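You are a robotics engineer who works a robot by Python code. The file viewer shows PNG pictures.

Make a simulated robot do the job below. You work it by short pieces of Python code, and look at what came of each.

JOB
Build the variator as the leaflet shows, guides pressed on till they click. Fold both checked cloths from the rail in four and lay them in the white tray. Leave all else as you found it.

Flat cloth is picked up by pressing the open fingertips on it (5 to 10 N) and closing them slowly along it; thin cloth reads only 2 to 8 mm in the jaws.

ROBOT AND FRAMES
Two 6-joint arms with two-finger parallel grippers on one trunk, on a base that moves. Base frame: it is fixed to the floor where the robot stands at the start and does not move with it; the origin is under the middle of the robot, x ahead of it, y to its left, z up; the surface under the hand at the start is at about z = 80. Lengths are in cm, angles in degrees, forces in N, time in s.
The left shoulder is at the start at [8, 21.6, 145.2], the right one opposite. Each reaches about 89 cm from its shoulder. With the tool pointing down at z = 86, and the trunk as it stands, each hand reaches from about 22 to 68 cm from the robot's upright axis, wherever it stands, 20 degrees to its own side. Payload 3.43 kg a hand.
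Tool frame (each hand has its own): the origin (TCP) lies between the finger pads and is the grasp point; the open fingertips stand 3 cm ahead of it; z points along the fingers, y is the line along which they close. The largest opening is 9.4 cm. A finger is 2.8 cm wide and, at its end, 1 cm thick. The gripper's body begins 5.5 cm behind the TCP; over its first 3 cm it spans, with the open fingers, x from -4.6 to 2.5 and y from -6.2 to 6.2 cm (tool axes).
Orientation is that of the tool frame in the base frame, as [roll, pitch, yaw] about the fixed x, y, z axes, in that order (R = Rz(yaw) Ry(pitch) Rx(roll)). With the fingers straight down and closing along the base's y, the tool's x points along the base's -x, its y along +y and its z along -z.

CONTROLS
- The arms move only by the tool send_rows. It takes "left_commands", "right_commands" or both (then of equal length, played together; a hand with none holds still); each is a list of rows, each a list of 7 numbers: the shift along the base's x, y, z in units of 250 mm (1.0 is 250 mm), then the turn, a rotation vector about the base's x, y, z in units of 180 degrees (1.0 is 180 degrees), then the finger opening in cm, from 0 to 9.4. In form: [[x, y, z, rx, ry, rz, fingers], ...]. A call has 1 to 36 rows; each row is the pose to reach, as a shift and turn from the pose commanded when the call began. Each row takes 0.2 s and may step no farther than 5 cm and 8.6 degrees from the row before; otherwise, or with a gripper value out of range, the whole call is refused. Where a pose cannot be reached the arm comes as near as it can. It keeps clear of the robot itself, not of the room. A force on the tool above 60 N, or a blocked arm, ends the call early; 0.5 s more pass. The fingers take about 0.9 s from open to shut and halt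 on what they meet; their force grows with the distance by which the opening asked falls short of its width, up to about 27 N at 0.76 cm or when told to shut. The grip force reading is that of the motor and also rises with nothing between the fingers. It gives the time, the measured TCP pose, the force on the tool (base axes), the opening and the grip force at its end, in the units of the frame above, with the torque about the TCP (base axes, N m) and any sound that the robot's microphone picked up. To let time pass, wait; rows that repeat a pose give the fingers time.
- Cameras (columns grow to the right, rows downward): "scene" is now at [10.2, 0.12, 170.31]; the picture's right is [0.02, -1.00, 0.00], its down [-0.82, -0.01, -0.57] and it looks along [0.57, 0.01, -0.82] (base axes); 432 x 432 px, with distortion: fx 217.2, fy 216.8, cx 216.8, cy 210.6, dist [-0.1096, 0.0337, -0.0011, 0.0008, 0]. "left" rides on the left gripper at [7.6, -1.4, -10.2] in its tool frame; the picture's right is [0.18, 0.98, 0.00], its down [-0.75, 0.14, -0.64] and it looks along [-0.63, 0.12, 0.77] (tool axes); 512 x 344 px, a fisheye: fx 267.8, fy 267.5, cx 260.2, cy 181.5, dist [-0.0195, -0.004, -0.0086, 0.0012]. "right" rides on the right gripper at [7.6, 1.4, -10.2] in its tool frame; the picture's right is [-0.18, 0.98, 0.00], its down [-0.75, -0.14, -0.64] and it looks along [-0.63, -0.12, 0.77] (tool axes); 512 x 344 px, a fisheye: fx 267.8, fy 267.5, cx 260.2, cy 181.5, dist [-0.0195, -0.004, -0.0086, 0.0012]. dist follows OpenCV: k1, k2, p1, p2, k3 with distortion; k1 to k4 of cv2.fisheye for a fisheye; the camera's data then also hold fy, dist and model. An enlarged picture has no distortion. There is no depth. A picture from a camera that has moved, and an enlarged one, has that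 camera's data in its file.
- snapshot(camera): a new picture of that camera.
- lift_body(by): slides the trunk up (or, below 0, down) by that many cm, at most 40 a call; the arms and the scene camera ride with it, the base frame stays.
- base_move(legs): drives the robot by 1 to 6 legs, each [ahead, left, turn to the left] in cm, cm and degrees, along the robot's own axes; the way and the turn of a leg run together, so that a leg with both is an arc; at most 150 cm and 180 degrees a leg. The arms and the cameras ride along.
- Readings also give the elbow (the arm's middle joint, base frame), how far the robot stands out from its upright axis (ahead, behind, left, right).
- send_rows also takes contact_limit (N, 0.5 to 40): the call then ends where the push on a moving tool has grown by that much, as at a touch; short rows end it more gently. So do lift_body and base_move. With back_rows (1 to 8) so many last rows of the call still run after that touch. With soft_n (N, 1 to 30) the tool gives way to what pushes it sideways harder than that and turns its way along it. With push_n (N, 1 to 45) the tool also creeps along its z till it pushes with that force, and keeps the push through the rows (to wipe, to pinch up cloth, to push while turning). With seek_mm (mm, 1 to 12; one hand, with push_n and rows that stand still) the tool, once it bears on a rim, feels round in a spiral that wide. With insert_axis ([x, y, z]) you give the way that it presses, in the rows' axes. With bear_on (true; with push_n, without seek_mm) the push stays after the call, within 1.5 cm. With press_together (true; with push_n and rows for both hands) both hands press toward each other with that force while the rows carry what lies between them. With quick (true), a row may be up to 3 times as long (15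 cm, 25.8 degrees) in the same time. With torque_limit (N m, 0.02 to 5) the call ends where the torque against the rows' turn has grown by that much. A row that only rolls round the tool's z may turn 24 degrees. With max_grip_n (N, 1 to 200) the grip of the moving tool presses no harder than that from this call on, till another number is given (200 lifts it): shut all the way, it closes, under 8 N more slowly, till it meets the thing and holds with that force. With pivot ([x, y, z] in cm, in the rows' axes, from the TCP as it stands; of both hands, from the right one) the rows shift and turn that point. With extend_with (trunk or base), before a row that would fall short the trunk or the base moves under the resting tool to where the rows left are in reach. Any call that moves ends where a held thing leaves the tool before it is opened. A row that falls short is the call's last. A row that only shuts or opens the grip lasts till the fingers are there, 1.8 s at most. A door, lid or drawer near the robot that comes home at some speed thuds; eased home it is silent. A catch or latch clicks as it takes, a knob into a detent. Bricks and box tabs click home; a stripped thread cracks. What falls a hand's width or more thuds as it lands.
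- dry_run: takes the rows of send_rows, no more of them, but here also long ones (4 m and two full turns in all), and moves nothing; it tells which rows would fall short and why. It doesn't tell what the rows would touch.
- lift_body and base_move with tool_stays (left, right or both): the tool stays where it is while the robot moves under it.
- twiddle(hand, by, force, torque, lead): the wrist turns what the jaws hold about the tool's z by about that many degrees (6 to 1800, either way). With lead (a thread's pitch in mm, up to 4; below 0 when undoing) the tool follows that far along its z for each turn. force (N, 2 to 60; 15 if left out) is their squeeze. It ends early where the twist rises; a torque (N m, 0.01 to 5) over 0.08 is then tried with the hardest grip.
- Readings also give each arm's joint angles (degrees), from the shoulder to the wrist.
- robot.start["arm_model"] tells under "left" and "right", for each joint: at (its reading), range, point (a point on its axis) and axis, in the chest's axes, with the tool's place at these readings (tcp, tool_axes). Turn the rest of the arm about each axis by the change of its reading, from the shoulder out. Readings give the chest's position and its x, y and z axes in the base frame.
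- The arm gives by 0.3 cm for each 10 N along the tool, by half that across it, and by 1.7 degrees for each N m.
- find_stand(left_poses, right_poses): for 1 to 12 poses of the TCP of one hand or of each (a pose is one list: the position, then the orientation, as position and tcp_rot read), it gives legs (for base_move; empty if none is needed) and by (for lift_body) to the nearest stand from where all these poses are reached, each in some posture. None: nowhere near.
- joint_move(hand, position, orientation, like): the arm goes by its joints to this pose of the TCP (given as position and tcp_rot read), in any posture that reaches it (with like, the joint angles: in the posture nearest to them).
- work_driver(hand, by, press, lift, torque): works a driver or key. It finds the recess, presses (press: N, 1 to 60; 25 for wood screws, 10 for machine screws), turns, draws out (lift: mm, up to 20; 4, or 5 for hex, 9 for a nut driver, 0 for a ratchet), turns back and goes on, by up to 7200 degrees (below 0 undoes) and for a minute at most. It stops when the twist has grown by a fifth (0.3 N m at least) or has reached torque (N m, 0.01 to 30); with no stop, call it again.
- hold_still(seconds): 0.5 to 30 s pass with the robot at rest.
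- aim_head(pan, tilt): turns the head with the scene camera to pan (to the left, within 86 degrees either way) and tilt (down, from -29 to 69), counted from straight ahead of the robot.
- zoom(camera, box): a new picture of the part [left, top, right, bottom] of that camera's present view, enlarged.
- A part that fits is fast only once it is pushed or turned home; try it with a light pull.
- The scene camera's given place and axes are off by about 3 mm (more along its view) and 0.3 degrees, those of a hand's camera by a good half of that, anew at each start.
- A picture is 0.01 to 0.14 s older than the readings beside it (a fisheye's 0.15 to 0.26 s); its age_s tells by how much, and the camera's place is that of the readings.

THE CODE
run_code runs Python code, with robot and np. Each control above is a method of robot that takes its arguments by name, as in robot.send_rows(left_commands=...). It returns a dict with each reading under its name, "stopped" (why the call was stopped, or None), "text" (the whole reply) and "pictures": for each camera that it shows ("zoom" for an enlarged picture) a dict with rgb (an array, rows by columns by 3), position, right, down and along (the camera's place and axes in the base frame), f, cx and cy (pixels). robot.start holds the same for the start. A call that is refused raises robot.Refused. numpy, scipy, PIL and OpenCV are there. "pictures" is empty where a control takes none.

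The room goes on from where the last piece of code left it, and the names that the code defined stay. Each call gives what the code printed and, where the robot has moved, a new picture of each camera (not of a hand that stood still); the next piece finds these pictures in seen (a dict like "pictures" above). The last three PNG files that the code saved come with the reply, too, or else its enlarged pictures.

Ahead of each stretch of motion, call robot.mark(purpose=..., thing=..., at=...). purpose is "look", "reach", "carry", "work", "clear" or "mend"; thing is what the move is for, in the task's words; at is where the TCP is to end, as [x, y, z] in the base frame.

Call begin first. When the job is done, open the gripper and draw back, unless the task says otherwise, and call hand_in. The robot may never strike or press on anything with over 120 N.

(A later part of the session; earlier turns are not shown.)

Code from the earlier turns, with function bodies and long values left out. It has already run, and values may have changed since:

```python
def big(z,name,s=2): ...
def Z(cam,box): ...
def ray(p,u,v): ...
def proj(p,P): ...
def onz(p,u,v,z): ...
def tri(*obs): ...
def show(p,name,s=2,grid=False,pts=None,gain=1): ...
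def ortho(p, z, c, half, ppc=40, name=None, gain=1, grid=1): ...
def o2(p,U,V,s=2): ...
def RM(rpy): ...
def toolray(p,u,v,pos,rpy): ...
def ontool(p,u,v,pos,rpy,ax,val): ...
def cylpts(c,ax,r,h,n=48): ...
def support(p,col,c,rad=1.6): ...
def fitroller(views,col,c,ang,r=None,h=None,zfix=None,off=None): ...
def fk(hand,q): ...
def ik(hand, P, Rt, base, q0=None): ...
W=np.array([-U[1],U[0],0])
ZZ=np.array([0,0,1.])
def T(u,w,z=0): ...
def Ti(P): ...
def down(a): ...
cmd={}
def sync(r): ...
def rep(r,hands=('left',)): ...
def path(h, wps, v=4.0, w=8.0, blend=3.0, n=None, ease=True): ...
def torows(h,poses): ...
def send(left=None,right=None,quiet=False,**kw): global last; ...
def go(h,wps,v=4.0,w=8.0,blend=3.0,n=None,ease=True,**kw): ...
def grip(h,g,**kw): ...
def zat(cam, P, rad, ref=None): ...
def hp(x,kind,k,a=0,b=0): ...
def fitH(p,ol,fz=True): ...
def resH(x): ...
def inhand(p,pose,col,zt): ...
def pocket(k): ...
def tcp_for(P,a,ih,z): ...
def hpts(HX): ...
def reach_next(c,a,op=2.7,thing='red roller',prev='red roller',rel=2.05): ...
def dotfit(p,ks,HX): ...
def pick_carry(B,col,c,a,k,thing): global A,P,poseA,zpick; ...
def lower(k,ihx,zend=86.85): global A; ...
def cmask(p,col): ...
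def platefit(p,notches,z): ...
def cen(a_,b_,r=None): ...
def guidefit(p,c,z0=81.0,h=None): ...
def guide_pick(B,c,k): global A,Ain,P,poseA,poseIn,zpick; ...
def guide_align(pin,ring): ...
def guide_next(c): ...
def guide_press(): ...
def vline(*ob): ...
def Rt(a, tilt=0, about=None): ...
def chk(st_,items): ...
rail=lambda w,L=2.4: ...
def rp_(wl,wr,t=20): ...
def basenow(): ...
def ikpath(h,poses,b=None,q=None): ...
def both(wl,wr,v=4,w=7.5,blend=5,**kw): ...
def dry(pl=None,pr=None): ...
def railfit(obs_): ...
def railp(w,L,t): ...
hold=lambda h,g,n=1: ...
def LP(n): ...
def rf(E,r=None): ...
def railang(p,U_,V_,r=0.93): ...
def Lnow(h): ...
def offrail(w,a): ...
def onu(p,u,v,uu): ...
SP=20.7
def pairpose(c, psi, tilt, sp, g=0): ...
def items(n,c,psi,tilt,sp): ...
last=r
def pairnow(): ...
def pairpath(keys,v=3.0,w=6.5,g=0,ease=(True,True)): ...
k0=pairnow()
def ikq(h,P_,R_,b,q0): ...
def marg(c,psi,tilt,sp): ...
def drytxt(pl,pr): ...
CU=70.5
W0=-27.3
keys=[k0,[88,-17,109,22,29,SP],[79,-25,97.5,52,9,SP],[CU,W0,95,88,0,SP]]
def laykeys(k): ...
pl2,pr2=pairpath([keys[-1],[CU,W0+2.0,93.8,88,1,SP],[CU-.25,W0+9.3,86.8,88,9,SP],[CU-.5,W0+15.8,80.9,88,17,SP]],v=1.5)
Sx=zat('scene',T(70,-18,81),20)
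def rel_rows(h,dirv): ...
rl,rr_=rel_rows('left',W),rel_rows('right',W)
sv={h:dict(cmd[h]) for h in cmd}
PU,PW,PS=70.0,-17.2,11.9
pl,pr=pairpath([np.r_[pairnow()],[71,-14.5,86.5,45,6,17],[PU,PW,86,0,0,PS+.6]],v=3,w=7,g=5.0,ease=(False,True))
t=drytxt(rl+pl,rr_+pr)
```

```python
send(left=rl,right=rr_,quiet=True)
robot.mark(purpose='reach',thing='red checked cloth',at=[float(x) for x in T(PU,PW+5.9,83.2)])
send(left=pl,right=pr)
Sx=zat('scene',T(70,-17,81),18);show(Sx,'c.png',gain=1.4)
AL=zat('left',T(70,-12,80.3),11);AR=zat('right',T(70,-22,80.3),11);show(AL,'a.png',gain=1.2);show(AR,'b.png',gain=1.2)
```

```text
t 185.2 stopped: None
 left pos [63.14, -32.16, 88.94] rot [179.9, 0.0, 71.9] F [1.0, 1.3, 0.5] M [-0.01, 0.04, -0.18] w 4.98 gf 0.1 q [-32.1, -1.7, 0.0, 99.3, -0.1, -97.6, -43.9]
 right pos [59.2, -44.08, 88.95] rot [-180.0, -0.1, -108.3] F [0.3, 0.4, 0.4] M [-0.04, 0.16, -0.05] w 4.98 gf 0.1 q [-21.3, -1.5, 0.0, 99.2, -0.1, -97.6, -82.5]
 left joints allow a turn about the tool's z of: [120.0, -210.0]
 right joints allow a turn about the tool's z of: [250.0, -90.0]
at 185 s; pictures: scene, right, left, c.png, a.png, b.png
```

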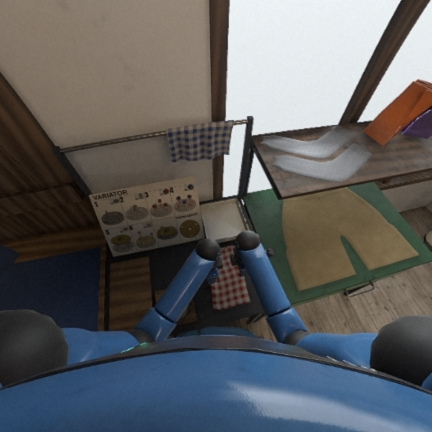

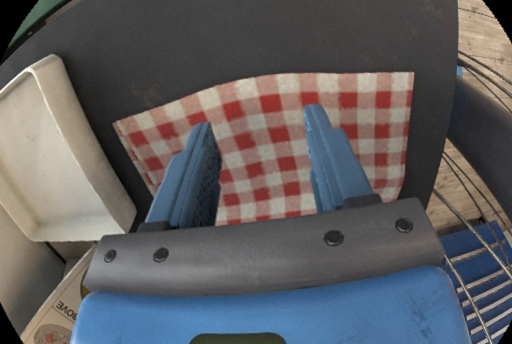

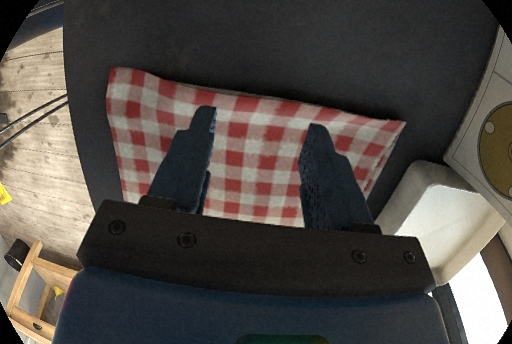

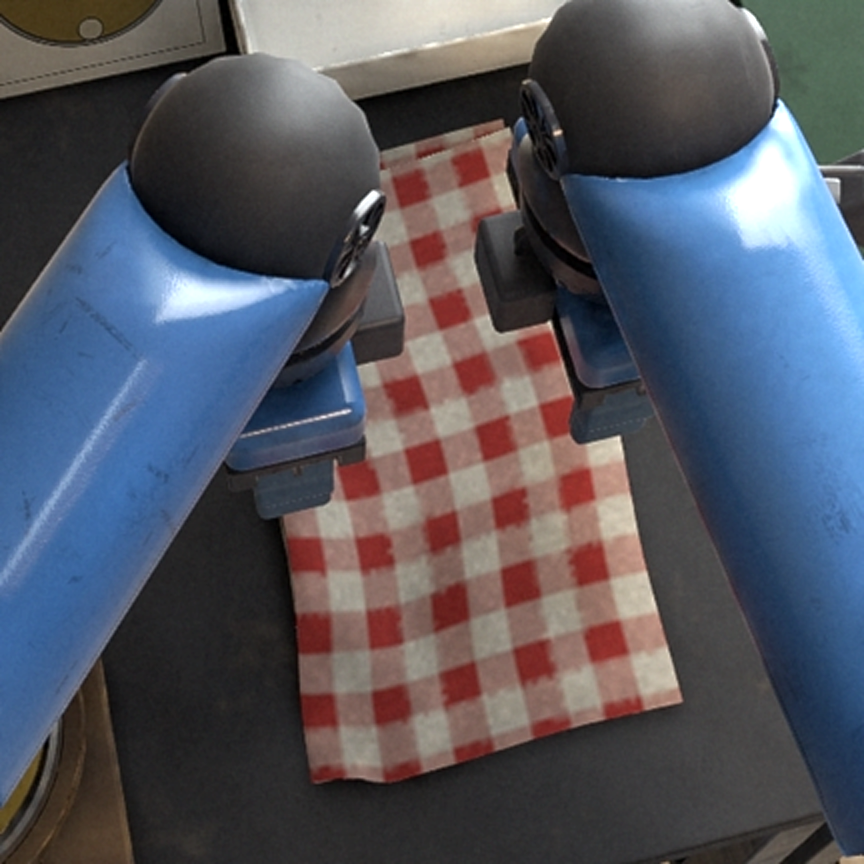

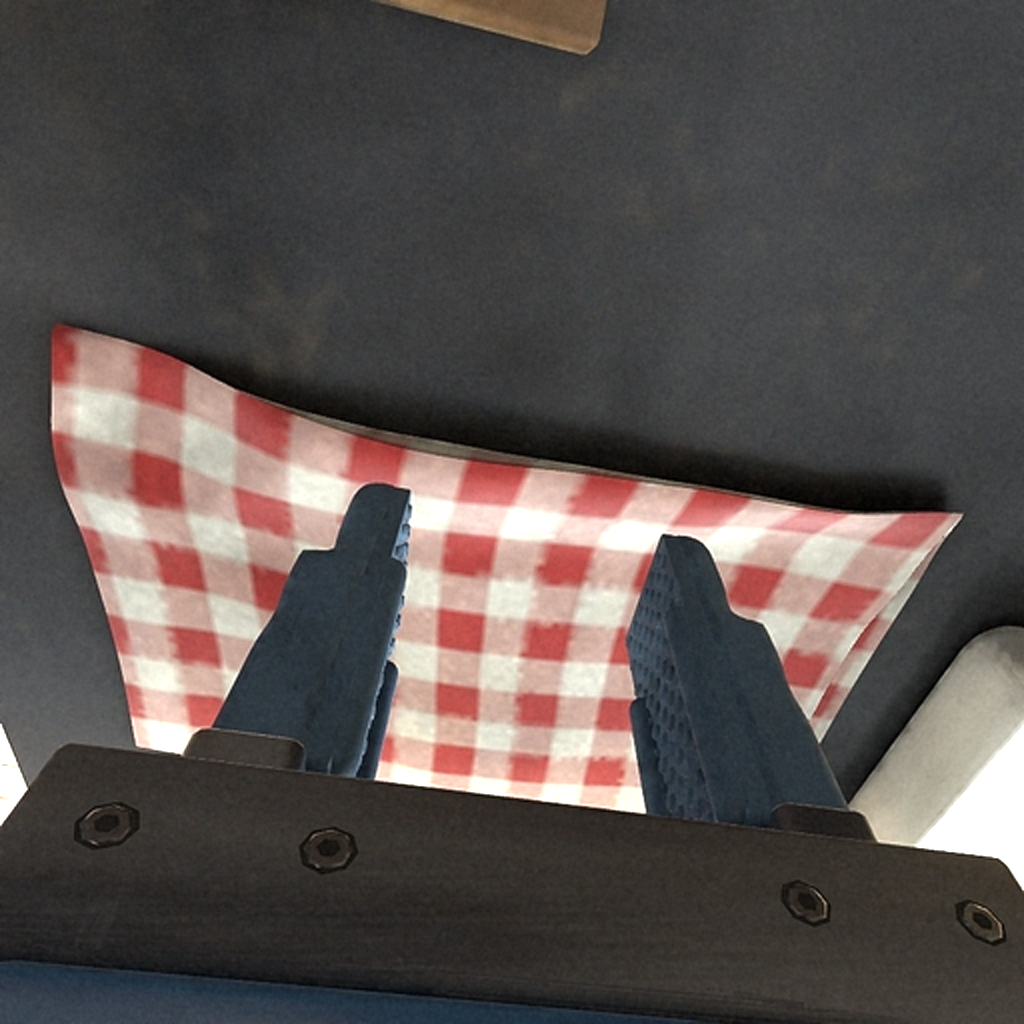

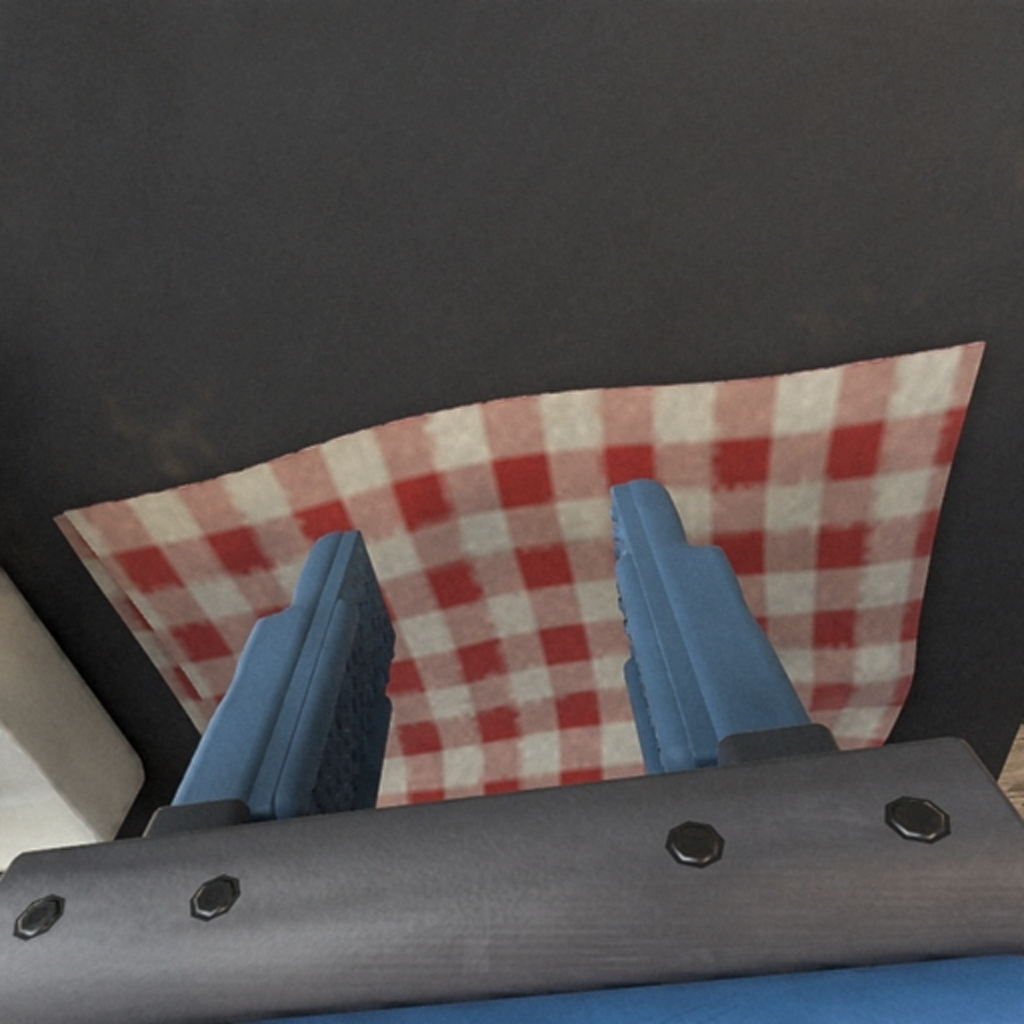

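```python
import inspect
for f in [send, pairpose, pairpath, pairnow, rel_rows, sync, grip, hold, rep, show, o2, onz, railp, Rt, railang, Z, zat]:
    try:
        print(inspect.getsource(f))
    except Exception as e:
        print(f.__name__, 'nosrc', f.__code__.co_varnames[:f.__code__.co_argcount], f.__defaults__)
print(cmd)
ps=robot.snapshot(camera='scene')['pictures']['scene']
pl=robot.snapshot(camera='left')['pictures']['left']
pr=robot.snapshot(camera='right')['pictures']['right']
show(ps,'s',1.0); show(pl,'l',1.0); show(pr,'r',1.0)
```

```text
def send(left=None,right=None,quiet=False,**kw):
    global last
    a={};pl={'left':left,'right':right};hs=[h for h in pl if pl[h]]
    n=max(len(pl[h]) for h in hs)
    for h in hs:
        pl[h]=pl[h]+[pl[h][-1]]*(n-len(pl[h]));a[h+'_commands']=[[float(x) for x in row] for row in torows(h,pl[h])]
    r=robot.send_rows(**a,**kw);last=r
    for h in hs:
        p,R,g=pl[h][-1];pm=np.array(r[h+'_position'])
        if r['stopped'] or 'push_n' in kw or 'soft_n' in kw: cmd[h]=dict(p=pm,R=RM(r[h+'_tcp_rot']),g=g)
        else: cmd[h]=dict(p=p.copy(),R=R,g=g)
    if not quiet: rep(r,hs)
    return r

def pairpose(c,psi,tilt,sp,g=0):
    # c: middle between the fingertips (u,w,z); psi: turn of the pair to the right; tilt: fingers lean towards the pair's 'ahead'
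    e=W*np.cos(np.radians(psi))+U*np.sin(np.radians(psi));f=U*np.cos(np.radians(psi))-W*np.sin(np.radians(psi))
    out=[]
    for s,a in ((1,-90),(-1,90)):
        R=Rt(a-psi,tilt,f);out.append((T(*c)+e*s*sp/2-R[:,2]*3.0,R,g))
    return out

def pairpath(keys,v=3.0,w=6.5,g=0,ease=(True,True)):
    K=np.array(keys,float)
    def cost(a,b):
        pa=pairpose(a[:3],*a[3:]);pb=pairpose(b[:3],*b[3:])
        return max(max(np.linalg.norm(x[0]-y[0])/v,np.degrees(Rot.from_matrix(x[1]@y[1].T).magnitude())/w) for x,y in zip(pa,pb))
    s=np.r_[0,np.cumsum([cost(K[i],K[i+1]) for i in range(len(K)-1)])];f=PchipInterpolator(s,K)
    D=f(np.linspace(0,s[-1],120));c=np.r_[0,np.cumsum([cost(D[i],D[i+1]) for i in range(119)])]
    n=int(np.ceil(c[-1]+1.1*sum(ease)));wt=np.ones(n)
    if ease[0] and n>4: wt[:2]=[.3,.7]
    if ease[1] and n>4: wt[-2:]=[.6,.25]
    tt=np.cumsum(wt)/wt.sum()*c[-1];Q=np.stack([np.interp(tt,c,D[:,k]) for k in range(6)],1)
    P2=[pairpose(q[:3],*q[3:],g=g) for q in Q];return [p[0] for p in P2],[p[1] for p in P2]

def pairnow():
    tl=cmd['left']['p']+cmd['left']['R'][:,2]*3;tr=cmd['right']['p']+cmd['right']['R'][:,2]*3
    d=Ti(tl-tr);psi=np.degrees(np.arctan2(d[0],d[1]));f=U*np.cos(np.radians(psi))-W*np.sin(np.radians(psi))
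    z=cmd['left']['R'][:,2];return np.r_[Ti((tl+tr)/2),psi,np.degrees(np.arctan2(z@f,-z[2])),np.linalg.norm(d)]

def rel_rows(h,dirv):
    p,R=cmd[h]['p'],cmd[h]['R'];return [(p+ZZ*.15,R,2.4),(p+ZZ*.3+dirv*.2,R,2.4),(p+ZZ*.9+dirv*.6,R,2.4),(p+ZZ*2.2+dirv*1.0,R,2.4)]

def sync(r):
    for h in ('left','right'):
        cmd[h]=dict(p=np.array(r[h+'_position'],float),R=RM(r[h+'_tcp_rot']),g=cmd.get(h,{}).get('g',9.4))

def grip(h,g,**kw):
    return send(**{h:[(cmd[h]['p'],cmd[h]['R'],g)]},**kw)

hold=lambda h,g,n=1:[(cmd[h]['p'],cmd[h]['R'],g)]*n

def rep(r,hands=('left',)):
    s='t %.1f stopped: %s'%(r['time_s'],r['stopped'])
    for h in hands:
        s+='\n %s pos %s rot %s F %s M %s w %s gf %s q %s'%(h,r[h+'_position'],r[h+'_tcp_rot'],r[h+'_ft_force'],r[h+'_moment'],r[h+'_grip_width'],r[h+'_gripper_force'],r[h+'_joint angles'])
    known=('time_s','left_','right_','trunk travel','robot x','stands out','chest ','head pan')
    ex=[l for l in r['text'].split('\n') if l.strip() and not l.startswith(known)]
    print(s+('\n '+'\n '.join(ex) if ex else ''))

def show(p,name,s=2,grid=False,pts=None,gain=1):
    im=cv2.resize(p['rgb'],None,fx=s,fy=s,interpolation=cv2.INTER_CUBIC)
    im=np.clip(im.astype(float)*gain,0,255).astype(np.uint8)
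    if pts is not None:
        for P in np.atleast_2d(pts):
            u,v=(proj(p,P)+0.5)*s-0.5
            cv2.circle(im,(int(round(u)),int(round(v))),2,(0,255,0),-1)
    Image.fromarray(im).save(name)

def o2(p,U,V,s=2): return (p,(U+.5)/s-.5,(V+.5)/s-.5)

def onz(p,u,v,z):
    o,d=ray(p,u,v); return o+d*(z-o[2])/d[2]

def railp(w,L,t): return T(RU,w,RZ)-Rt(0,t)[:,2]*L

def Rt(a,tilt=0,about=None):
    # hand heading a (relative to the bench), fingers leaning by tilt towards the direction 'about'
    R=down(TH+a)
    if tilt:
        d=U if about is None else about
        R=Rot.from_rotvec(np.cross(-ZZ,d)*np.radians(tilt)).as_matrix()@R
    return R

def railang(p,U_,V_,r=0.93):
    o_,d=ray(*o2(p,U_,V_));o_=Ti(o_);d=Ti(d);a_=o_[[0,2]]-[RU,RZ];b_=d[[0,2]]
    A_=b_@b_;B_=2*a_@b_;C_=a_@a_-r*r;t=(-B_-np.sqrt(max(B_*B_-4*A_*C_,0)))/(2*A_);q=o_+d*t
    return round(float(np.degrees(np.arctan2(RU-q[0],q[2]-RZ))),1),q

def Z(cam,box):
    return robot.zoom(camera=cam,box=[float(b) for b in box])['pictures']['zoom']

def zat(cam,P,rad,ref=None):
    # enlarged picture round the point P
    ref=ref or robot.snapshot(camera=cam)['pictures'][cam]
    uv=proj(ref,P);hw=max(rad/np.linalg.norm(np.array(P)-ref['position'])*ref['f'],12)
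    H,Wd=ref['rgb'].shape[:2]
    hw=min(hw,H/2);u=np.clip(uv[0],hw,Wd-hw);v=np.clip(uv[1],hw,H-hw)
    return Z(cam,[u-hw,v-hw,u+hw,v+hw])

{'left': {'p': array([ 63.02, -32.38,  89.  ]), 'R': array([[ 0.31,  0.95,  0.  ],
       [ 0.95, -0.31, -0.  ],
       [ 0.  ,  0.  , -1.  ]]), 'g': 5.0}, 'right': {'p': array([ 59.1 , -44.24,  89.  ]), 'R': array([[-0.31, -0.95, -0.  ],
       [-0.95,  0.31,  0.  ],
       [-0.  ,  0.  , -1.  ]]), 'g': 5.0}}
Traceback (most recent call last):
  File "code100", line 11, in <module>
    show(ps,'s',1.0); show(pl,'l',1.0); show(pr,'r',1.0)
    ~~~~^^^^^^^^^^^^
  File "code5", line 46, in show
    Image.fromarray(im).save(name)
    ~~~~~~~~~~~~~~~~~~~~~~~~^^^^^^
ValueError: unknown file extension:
at 185 s; pictures: none, as the robot has not moved
```

```python
pts=[T(70,-17.2+s*5.75,80.2) for s in (1,-1)]+[T(u,-17.2+s*5.75,80.2) for s in (1,-1) for u in (67.5,72.5)]
zs=zat('scene',T(75,-17,80),26)
show(zs,'s.png',2,pts=pts); show(pl,'l.png',2,pts=pts); show(pr,'r.png',2,pts=pts)
```

```text
at 185 s; pictures: s.png, l.png, r.png
```

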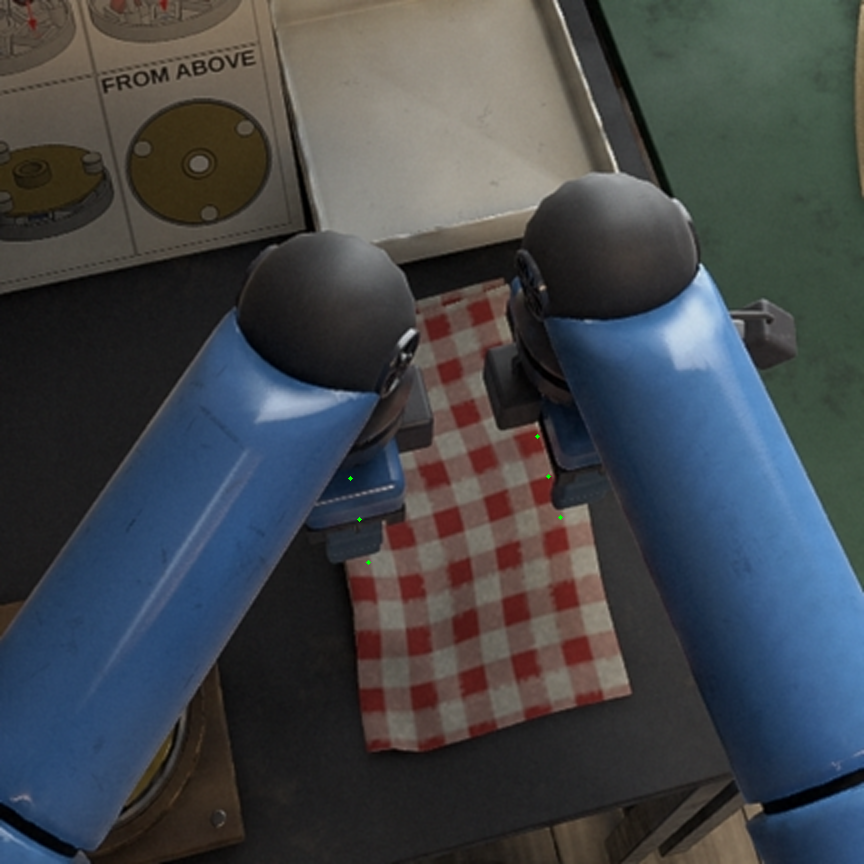

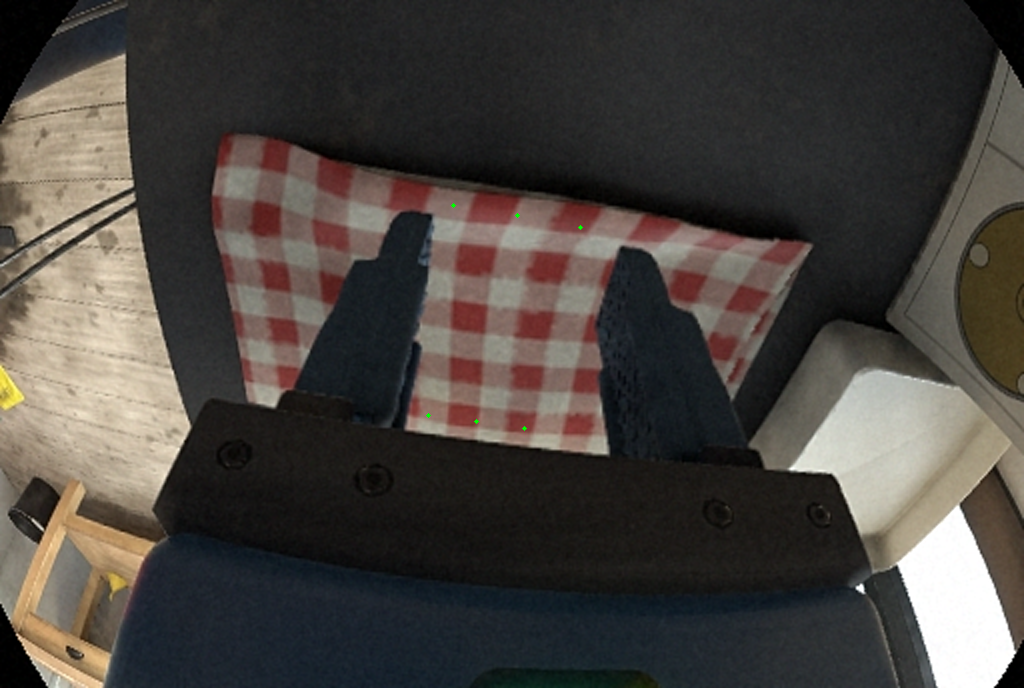

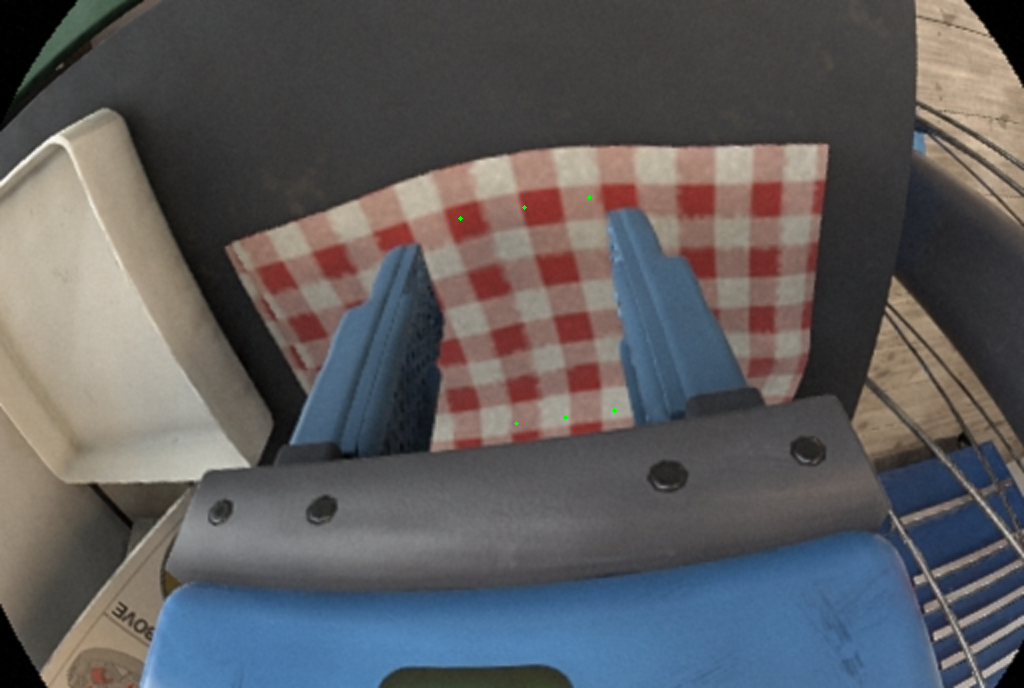

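```python
robot.mark(purpose='reach',thing='red checked cloth',at=[float(x) for x in T(70,-11.8,83.2)])
k0=pairnow();print(k0)
pl_,pr_=pairpath([k0,[70,-17.5,83,0,0,11.6],[70,-17.5,80.75,0,0,11.4]],v=1.5,w=6,g=5.0)
print(len(pl_))
r=send(left=pl_,right=pr_)
r=send(left=hold('left',5.0,4),right=hold('right',5.0,4),push_n=7)
print(pairnow())
```

```text
[ 70.  -17.2  86.   -0.    0.   12.5]
6
t 186.9 stopped: None
 left pos [62.84, -32.99, 83.78] rot [179.9, 0.0, 71.9] F [-0.8, 1.9, 2.1] M [-0.1, -0.13, -0.12] w 4.98 gf 0.1 q [-33.1, -0.1, 0.0, 88.4, -0.1, -88.2, -42.9]
 right pos [59.27, -43.88, 83.77] rot [-180.0, -0.1, -108.3] F [0.9, -0.3, -1.4] M [0.22, 0.04, 0.04] w 4.98 gf 0.1 q [-21.6, -1.0, 0.0, 89.3, -0.1, -88.3, -82.1]
 left joints allow a turn about the tool's z of: [130.0, -150.0]
 right joints allow a turn about the tool's z of: [170.0, -90.0]
t 188.0 stopped: None
 left pos [62.79, -33.01, 83.48] rot [179.9, 0.0, 71.9] F [-1.6, 0.8, 1.3] M [0.03, -0.18, -0.09] w 5.0 gf 0.3 q [-33.1, 0.1, 0.0, 87.5, 0.0, -87.5, -42.9]
 right pos [59.26, -43.88, 83.25] rot [-179.9, -0.2, -108.3] F [-0.6, -0.3, 6.7] M [0.03, 0.19, 0.04] w 4.98 gf 0.4 q [-21.6, -0.7, 0.0, 87.9, -0.2, -87.3, -82.2]
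 left joints allow a turn about the tool's z of: [130.0, -150.0]
 right joints allow a turn about the tool's z of: [250.0, -90.0]
[ 70.02 -17.34  80.37  -0.31   0.1   11.44]
at 188 s; pictures: scene, right, left
```

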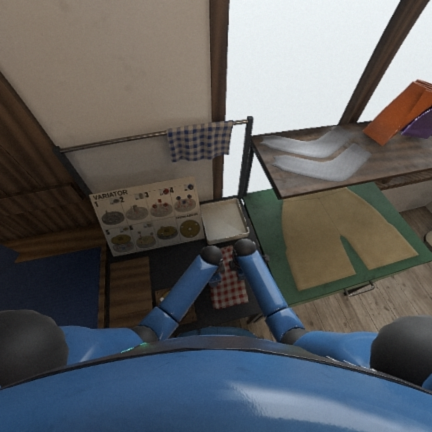

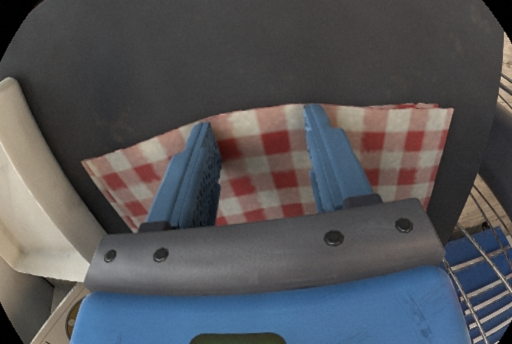

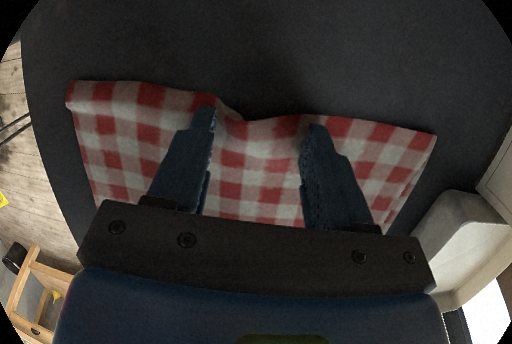

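```python
zl=Z('left',[150,40,390,240]);zr=Z('right',[150,40,390,240])
show(zl,'l.png',2,gain=1.6);show(zr,'r.png',2)
print(last['text'])
```

```text
time_s: 188.0
left_position: [62.79, -33.01, 83.48]
left_tcp_rot: [179.9, 0.0, 71.9]
left_ft_force: [-1.6, 0.8, 1.3]
left_mean force: [-0.97, 1.35, 3.02]
left_moment: [0.03, -0.18, -0.09]
left_grip_width: 5.0
left_gripper_force: 0.3
left_joint angles: [-33.1, 0.1, 0.0, 87.5, 0.0, -87.5, -42.9]
left_elbow: [49.6, -4.4, 109.0]
right_position: [59.26, -43.88, 83.25]
right_tcp_rot: [-179.9, -0.2, -108.3]
right_ft_force: [-0.6, -0.3, 6.7]
right_mean force: [0.45, -0.53, 3.33]
right_moment: [0.03, 0.19, 0.04]
right_grip_width: 4.98
right_gripper_force: 0.4
right_joint angles: [-21.6, -0.7, 0.0, 87.9, -0.2, -87.3, -82.2]
right_elbow: [28.3, -38.1, 109.0]
left joints allow a turn about the tool's z of: [130.0, -150.0]
right joints allow a turn about the tool's z of: [250.0, -90.0]
trunk travel left (down, up): [-78.4, 5.6]
robot x, y, heading: [29.97, -14.85, -31.8]
stands out: [46.0, 38.0, 33.0, 35.0]
chest position: [29.66, -14.93, 145.22]
chest axes: [[0.8472, -0.5313, 0.0011], [0.5313, 0.8472, 0.0001], [-0.0009, 0.0005, 1.0]]
head pan, tilt: [1.0, 55.5]
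at 188 s; pictures: l.png, r.png
```

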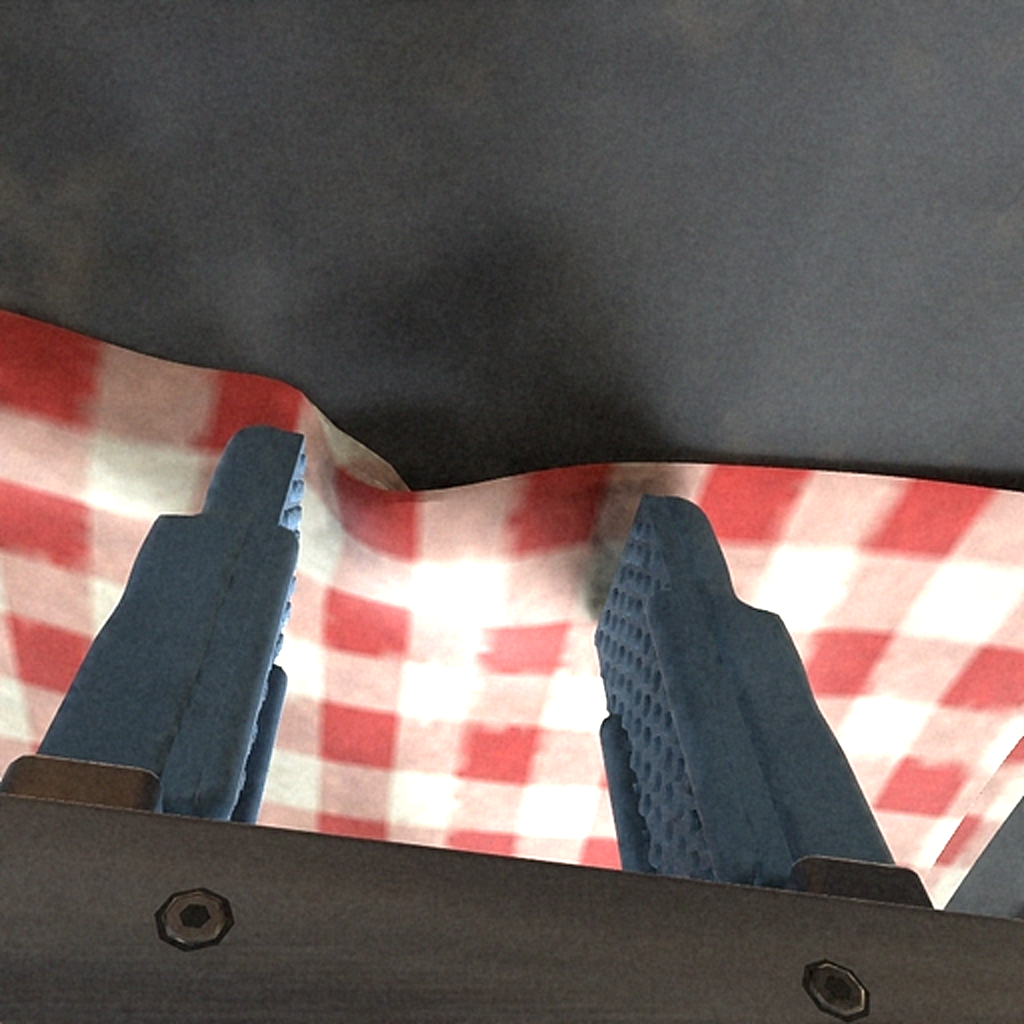

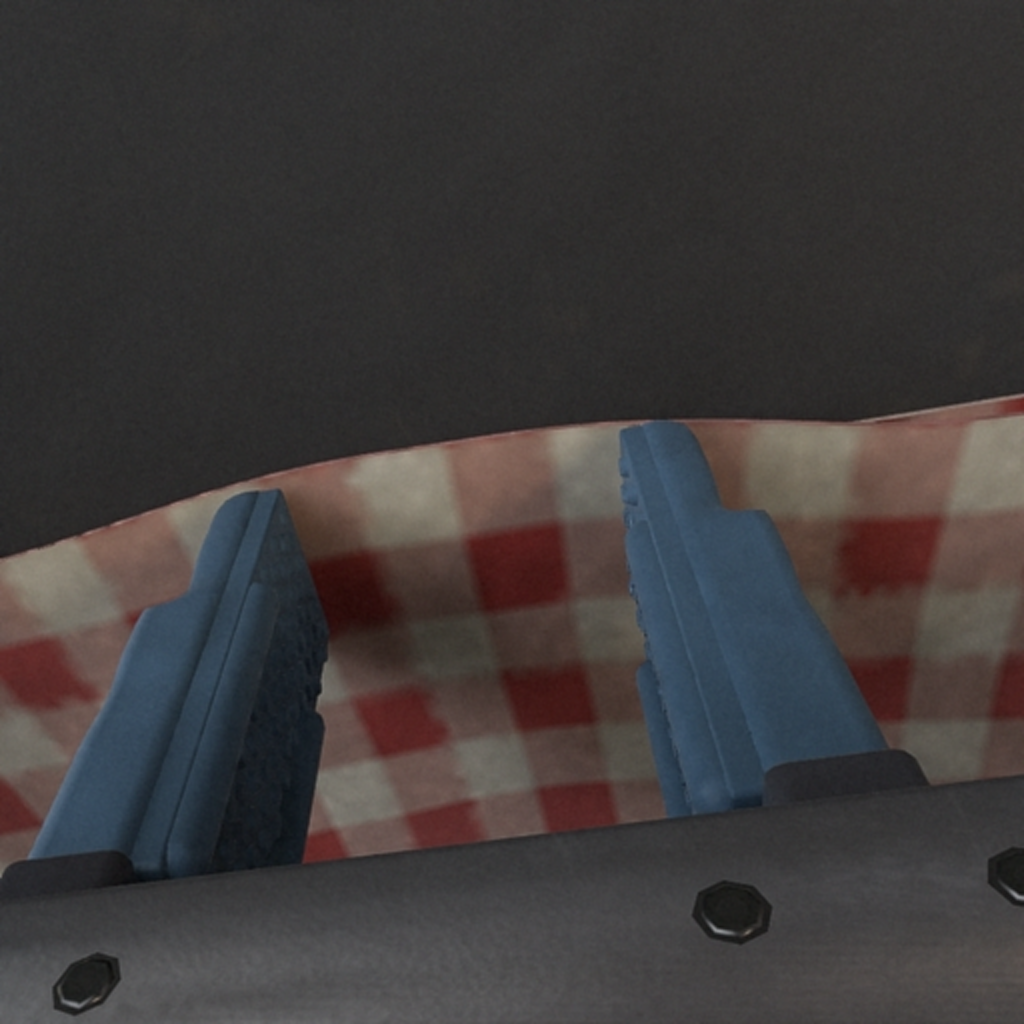

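```python
robot.mark(purpose='work',thing='red checked cloth',at=[float(x) for x in T(70,-11.8,83.2)])
r=send(left=hold('left',5.0,4),right=hold('right',5.0,4),push_n=7.5)
fl,fr=r['left_ft_force'][2],r['right_ft_force'][2]
if min(fl,fr)>4.5:
    gs=[4.5,4.0,3.5,3.0,2.5,2.0,1.5,1.0,0.5,0,0]
    r=send(left=[(cmd['left']['p'],cmd['left']['R'],g) for g in gs],right=[(cmd['right']['p'],cmd['right']['R'],g) for g in gs],push_n=7.5)
zl=Z('left',[130,20,410,240]);zr=Z('right',[130,20,410,240])
show(zl,'l.png',2,gain=1.3);show(zr,'r.png',2,gain=1.2)
```

```text
t 189.0 stopped: None
 left pos [62.8, -32.97, 83.2] rot [179.9, 0.0, 71.8] F [-2.6, 1.5, 6.3] M [0.26, -0.13, -0.15] w 5.0 gf 0.2 q [-33.1, 0.1, 0.0, 87.0, 0.0, -87.1, -43.0]
 right pos [59.26, -43.88, 83.25] rot [-179.9, -0.2, -108.3] F [-0.6, -1.0, 6.9] M [0.02, 0.2, 0.05] w 4.98 gf 0.2 q [-21.6, -0.7, 0.0, 87.9, -0.2, -87.3, -82.2]
 left joints allow a turn about the tool's z of: [130.0, -150.0]
 right joints allow a turn about the tool's z of: [250.0, -90.0]
t 193.8 stopped: None
 left pos [62.97, -33.09, 83.27] rot [179.4, 0.0, 71.6] F [4.5, 0.3, 6.4] M [0.06, -0.22, -0.1] w 1.0 gf 25.1 q [-33.1, 0.2, 0.0, 87.0, -0.4, -86.9, -43.1]
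 right pos [59.32, -43.8, 83.24] rot [-179.8, -0.2, -108.2] F [-1.4, -0.6, 8.5] M [0.15, 0.03, 0.25] w 0.26 gf 27.1 q [-21.7, -0.7, 0.0, 87.9, -0.2, -87.2, -82.1]
 left joints allow a turn about the tool's z of: [130.0, -150.0]
 right joints allow a turn about the tool's z of: [250.0, -90.0]
at 194 s; pictures: scene, right, left, l.png, r.png
```

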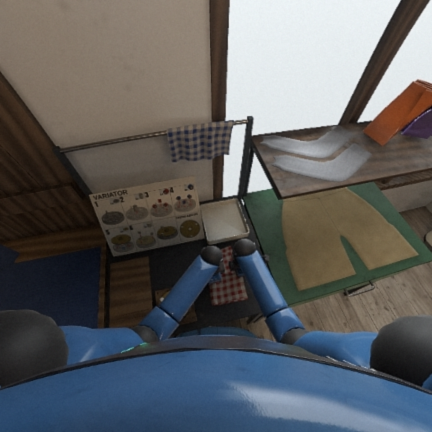

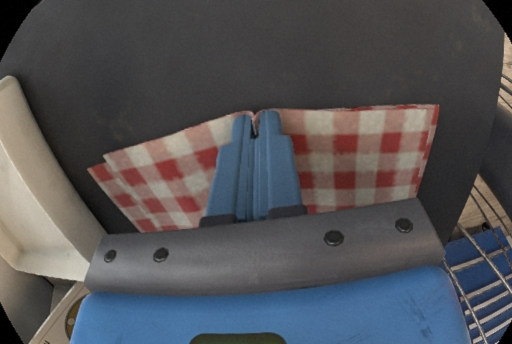

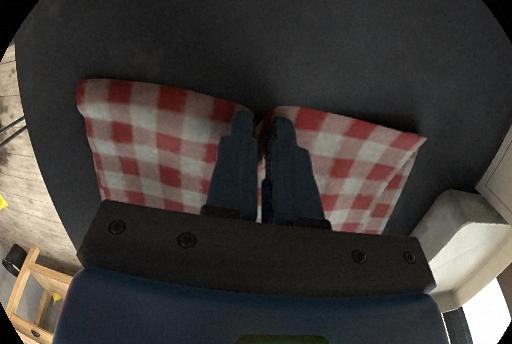

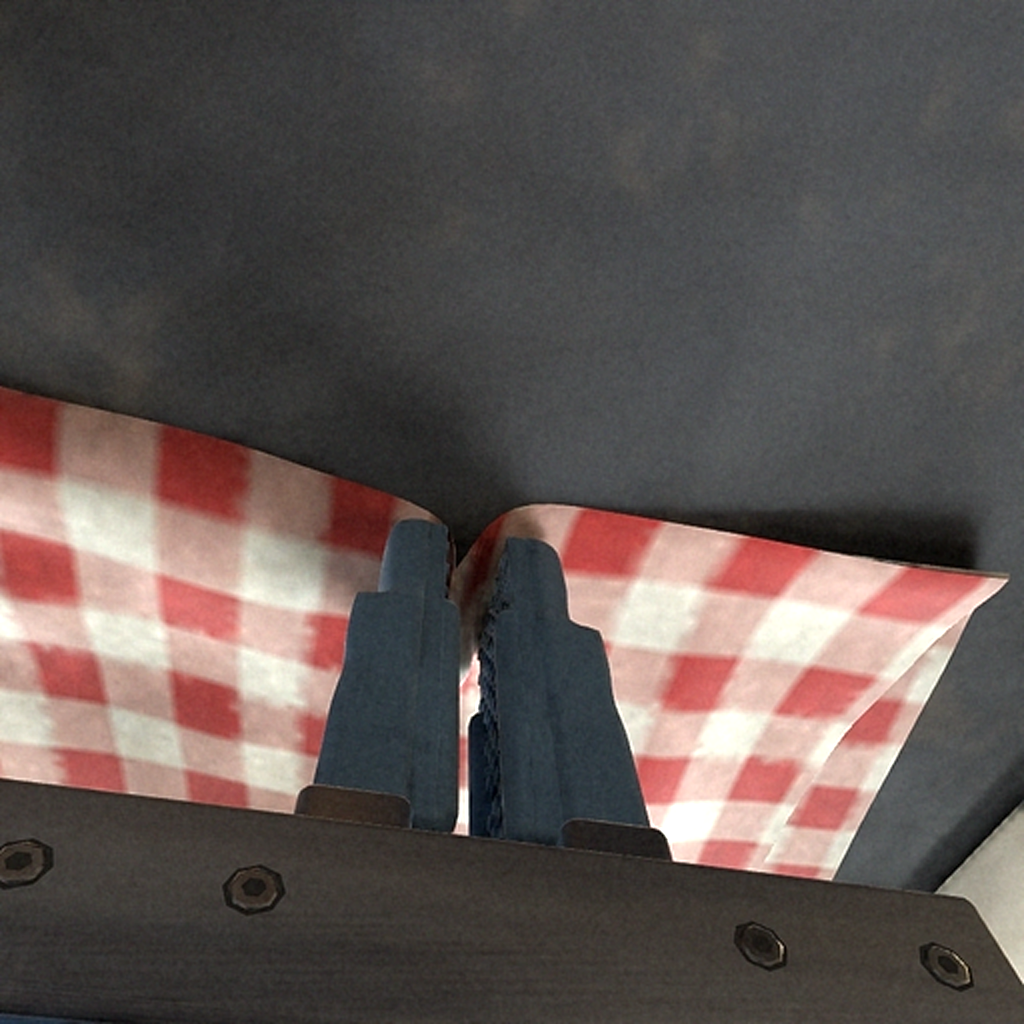

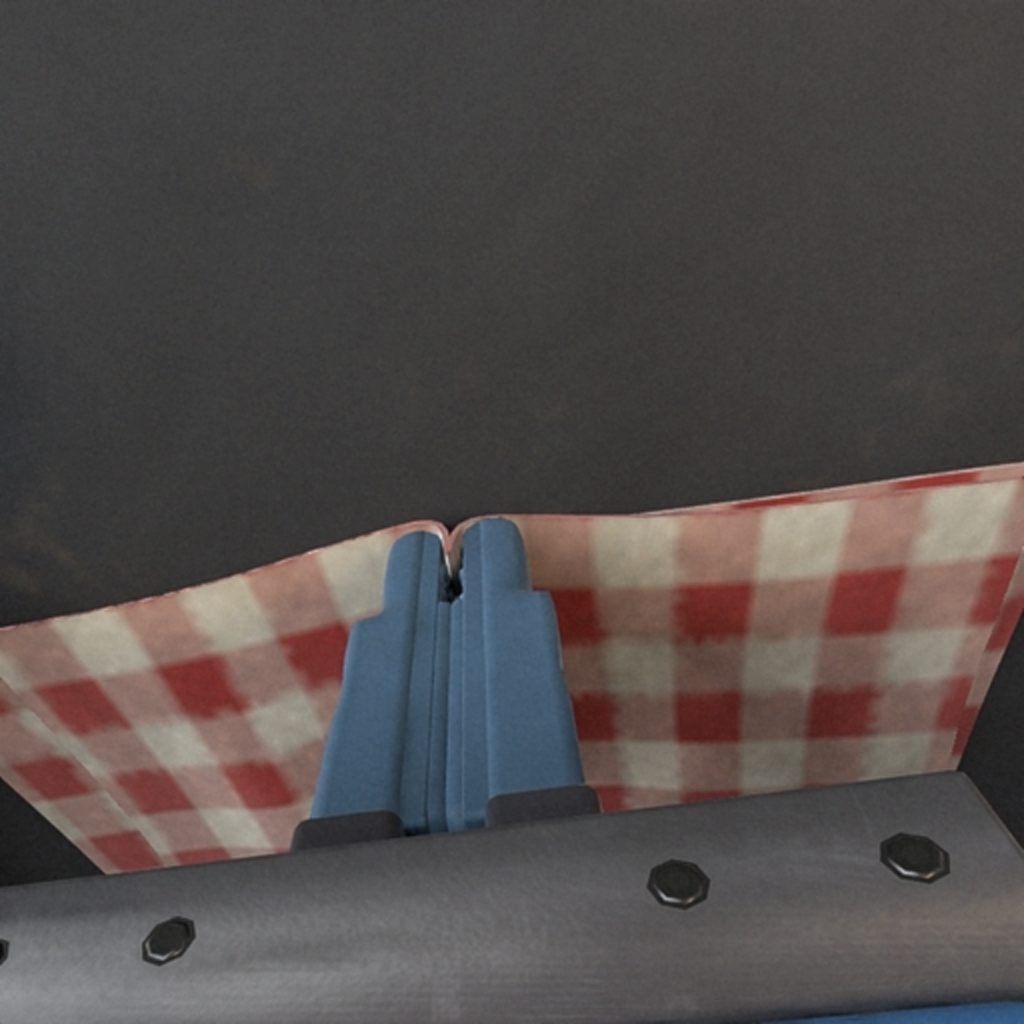

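```python
zr=Z('right',[215,85,300,170]);show(zr,'r.png',2,gain=1.4)
zr2=Z('right',[340,70,470,200]);show(zr2,'r2.png',2,gain=1.3)
zr3=Z('right',[60,110,200,250]);show(zr3,'r3.png',2,gain=1.3)
```

```text
at 194 s; pictures: r.png, r2.png, r3.png
```

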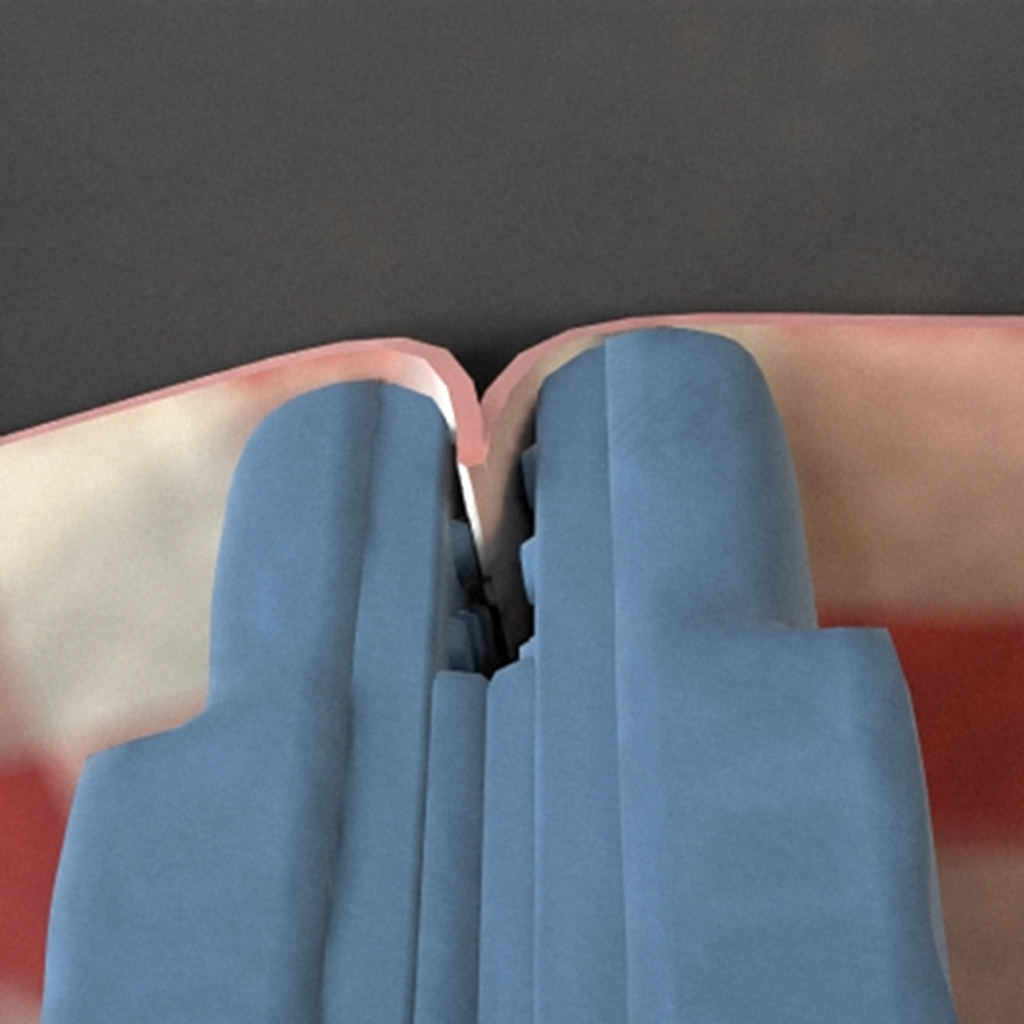

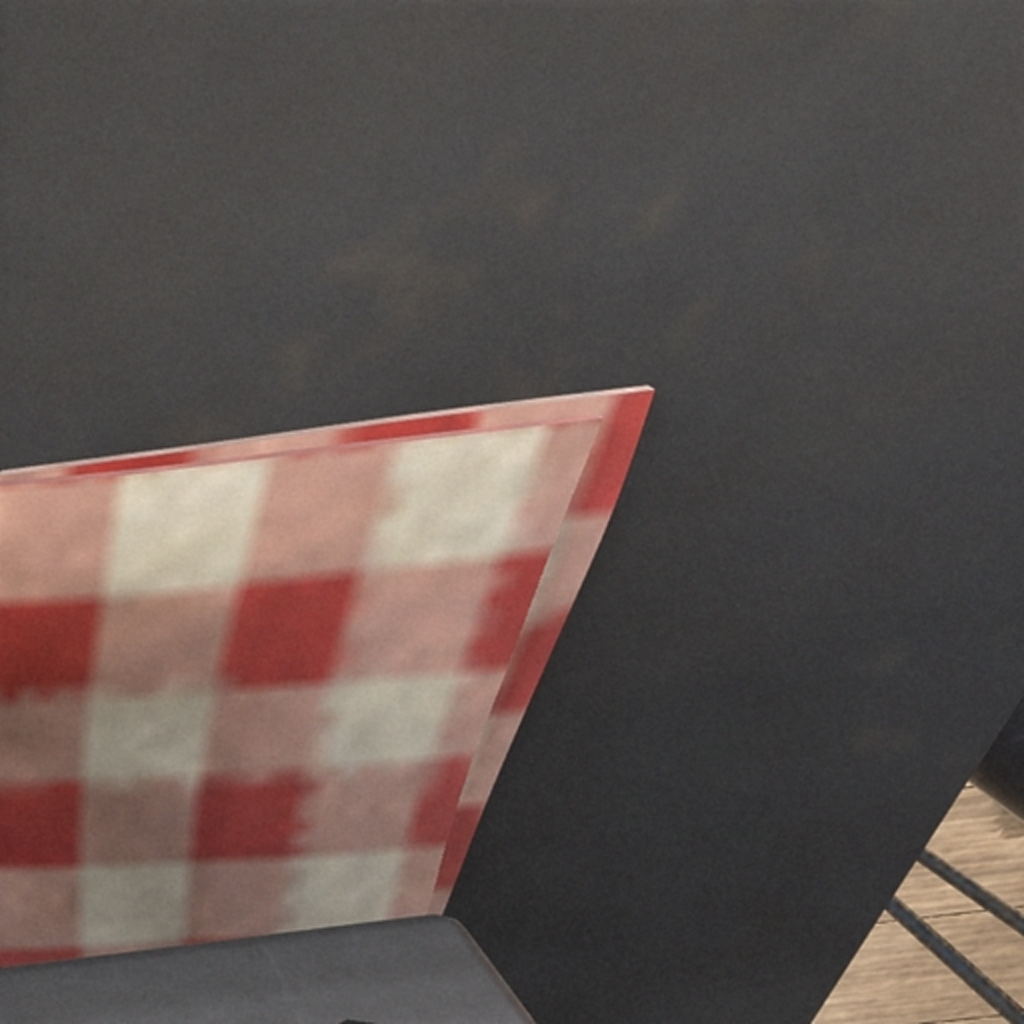

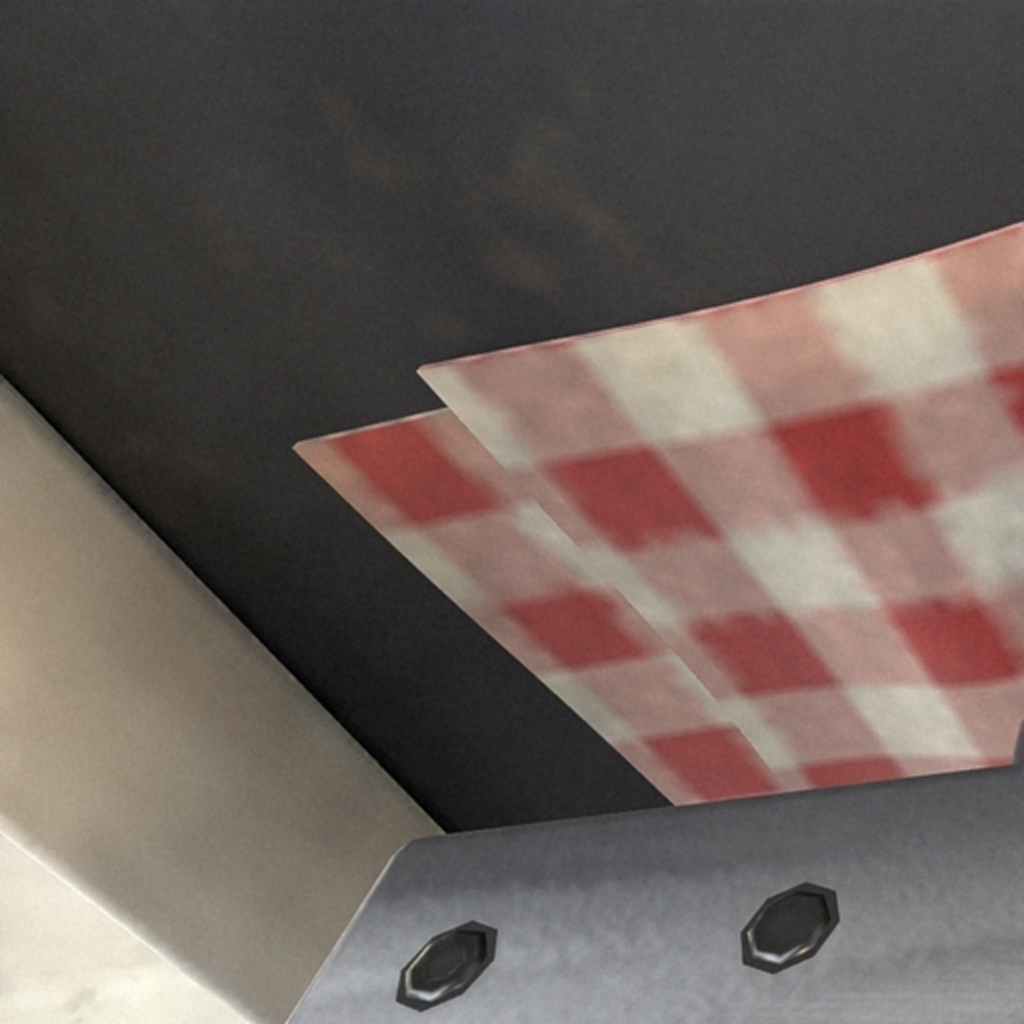

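```python
f=lambda p,a,b,z=80.2:np.round(Ti(onz(*o2(p,a,b),z)),2)
print('before far',f(pr,226,247),'near',f(pr,828,144))
print('now far bottom',f(zr3,295,445,80.1),'far top',f(zr3,420,370,80.3))
print('now near bottom',f(zr2,653,388,80.1),'near top',f(zr2,603,420,80.3))
print('left before near',f(pl,225,135,80.5),'far',f(pl,811,243,80.4))
pl2=robot.snapshot(camera='left')['pictures']['left']
print('left now near',f(pl2,165,160,80.5),'far',f(pl2,853,276,80.4))
a=Z('left',[215,85,310,180]);show(a,'a.png',2,gain=1.8)
b=Z('left',[330,110,450,240]);show(b,'b.png',2,gain=1.3)
c=zat('scene',T(68,-17,80),15);show(c,'c.png',2,gain=1.4)
```

```text
before far [ 83.02 -24.26  80.2 ] near [ 57.39 -24.29  80.2 ]
now far bottom [ 83.06 -23.18  80.1 ] far top [ 80.69 -23.99  80.3 ]
now near bottom [ 58.59 -23.72  80.1 ] near top [ 59.15 -23.55  80.3 ]
left before near [58.08 -9.26 80.5 ] far [82.53 -9.58 80.4 ]
left now near [59.3  -9.01 80.5 ] far [80.76 -9.25 80.4 ]
at 194 s; pictures: a.png, b.png, c.png
```

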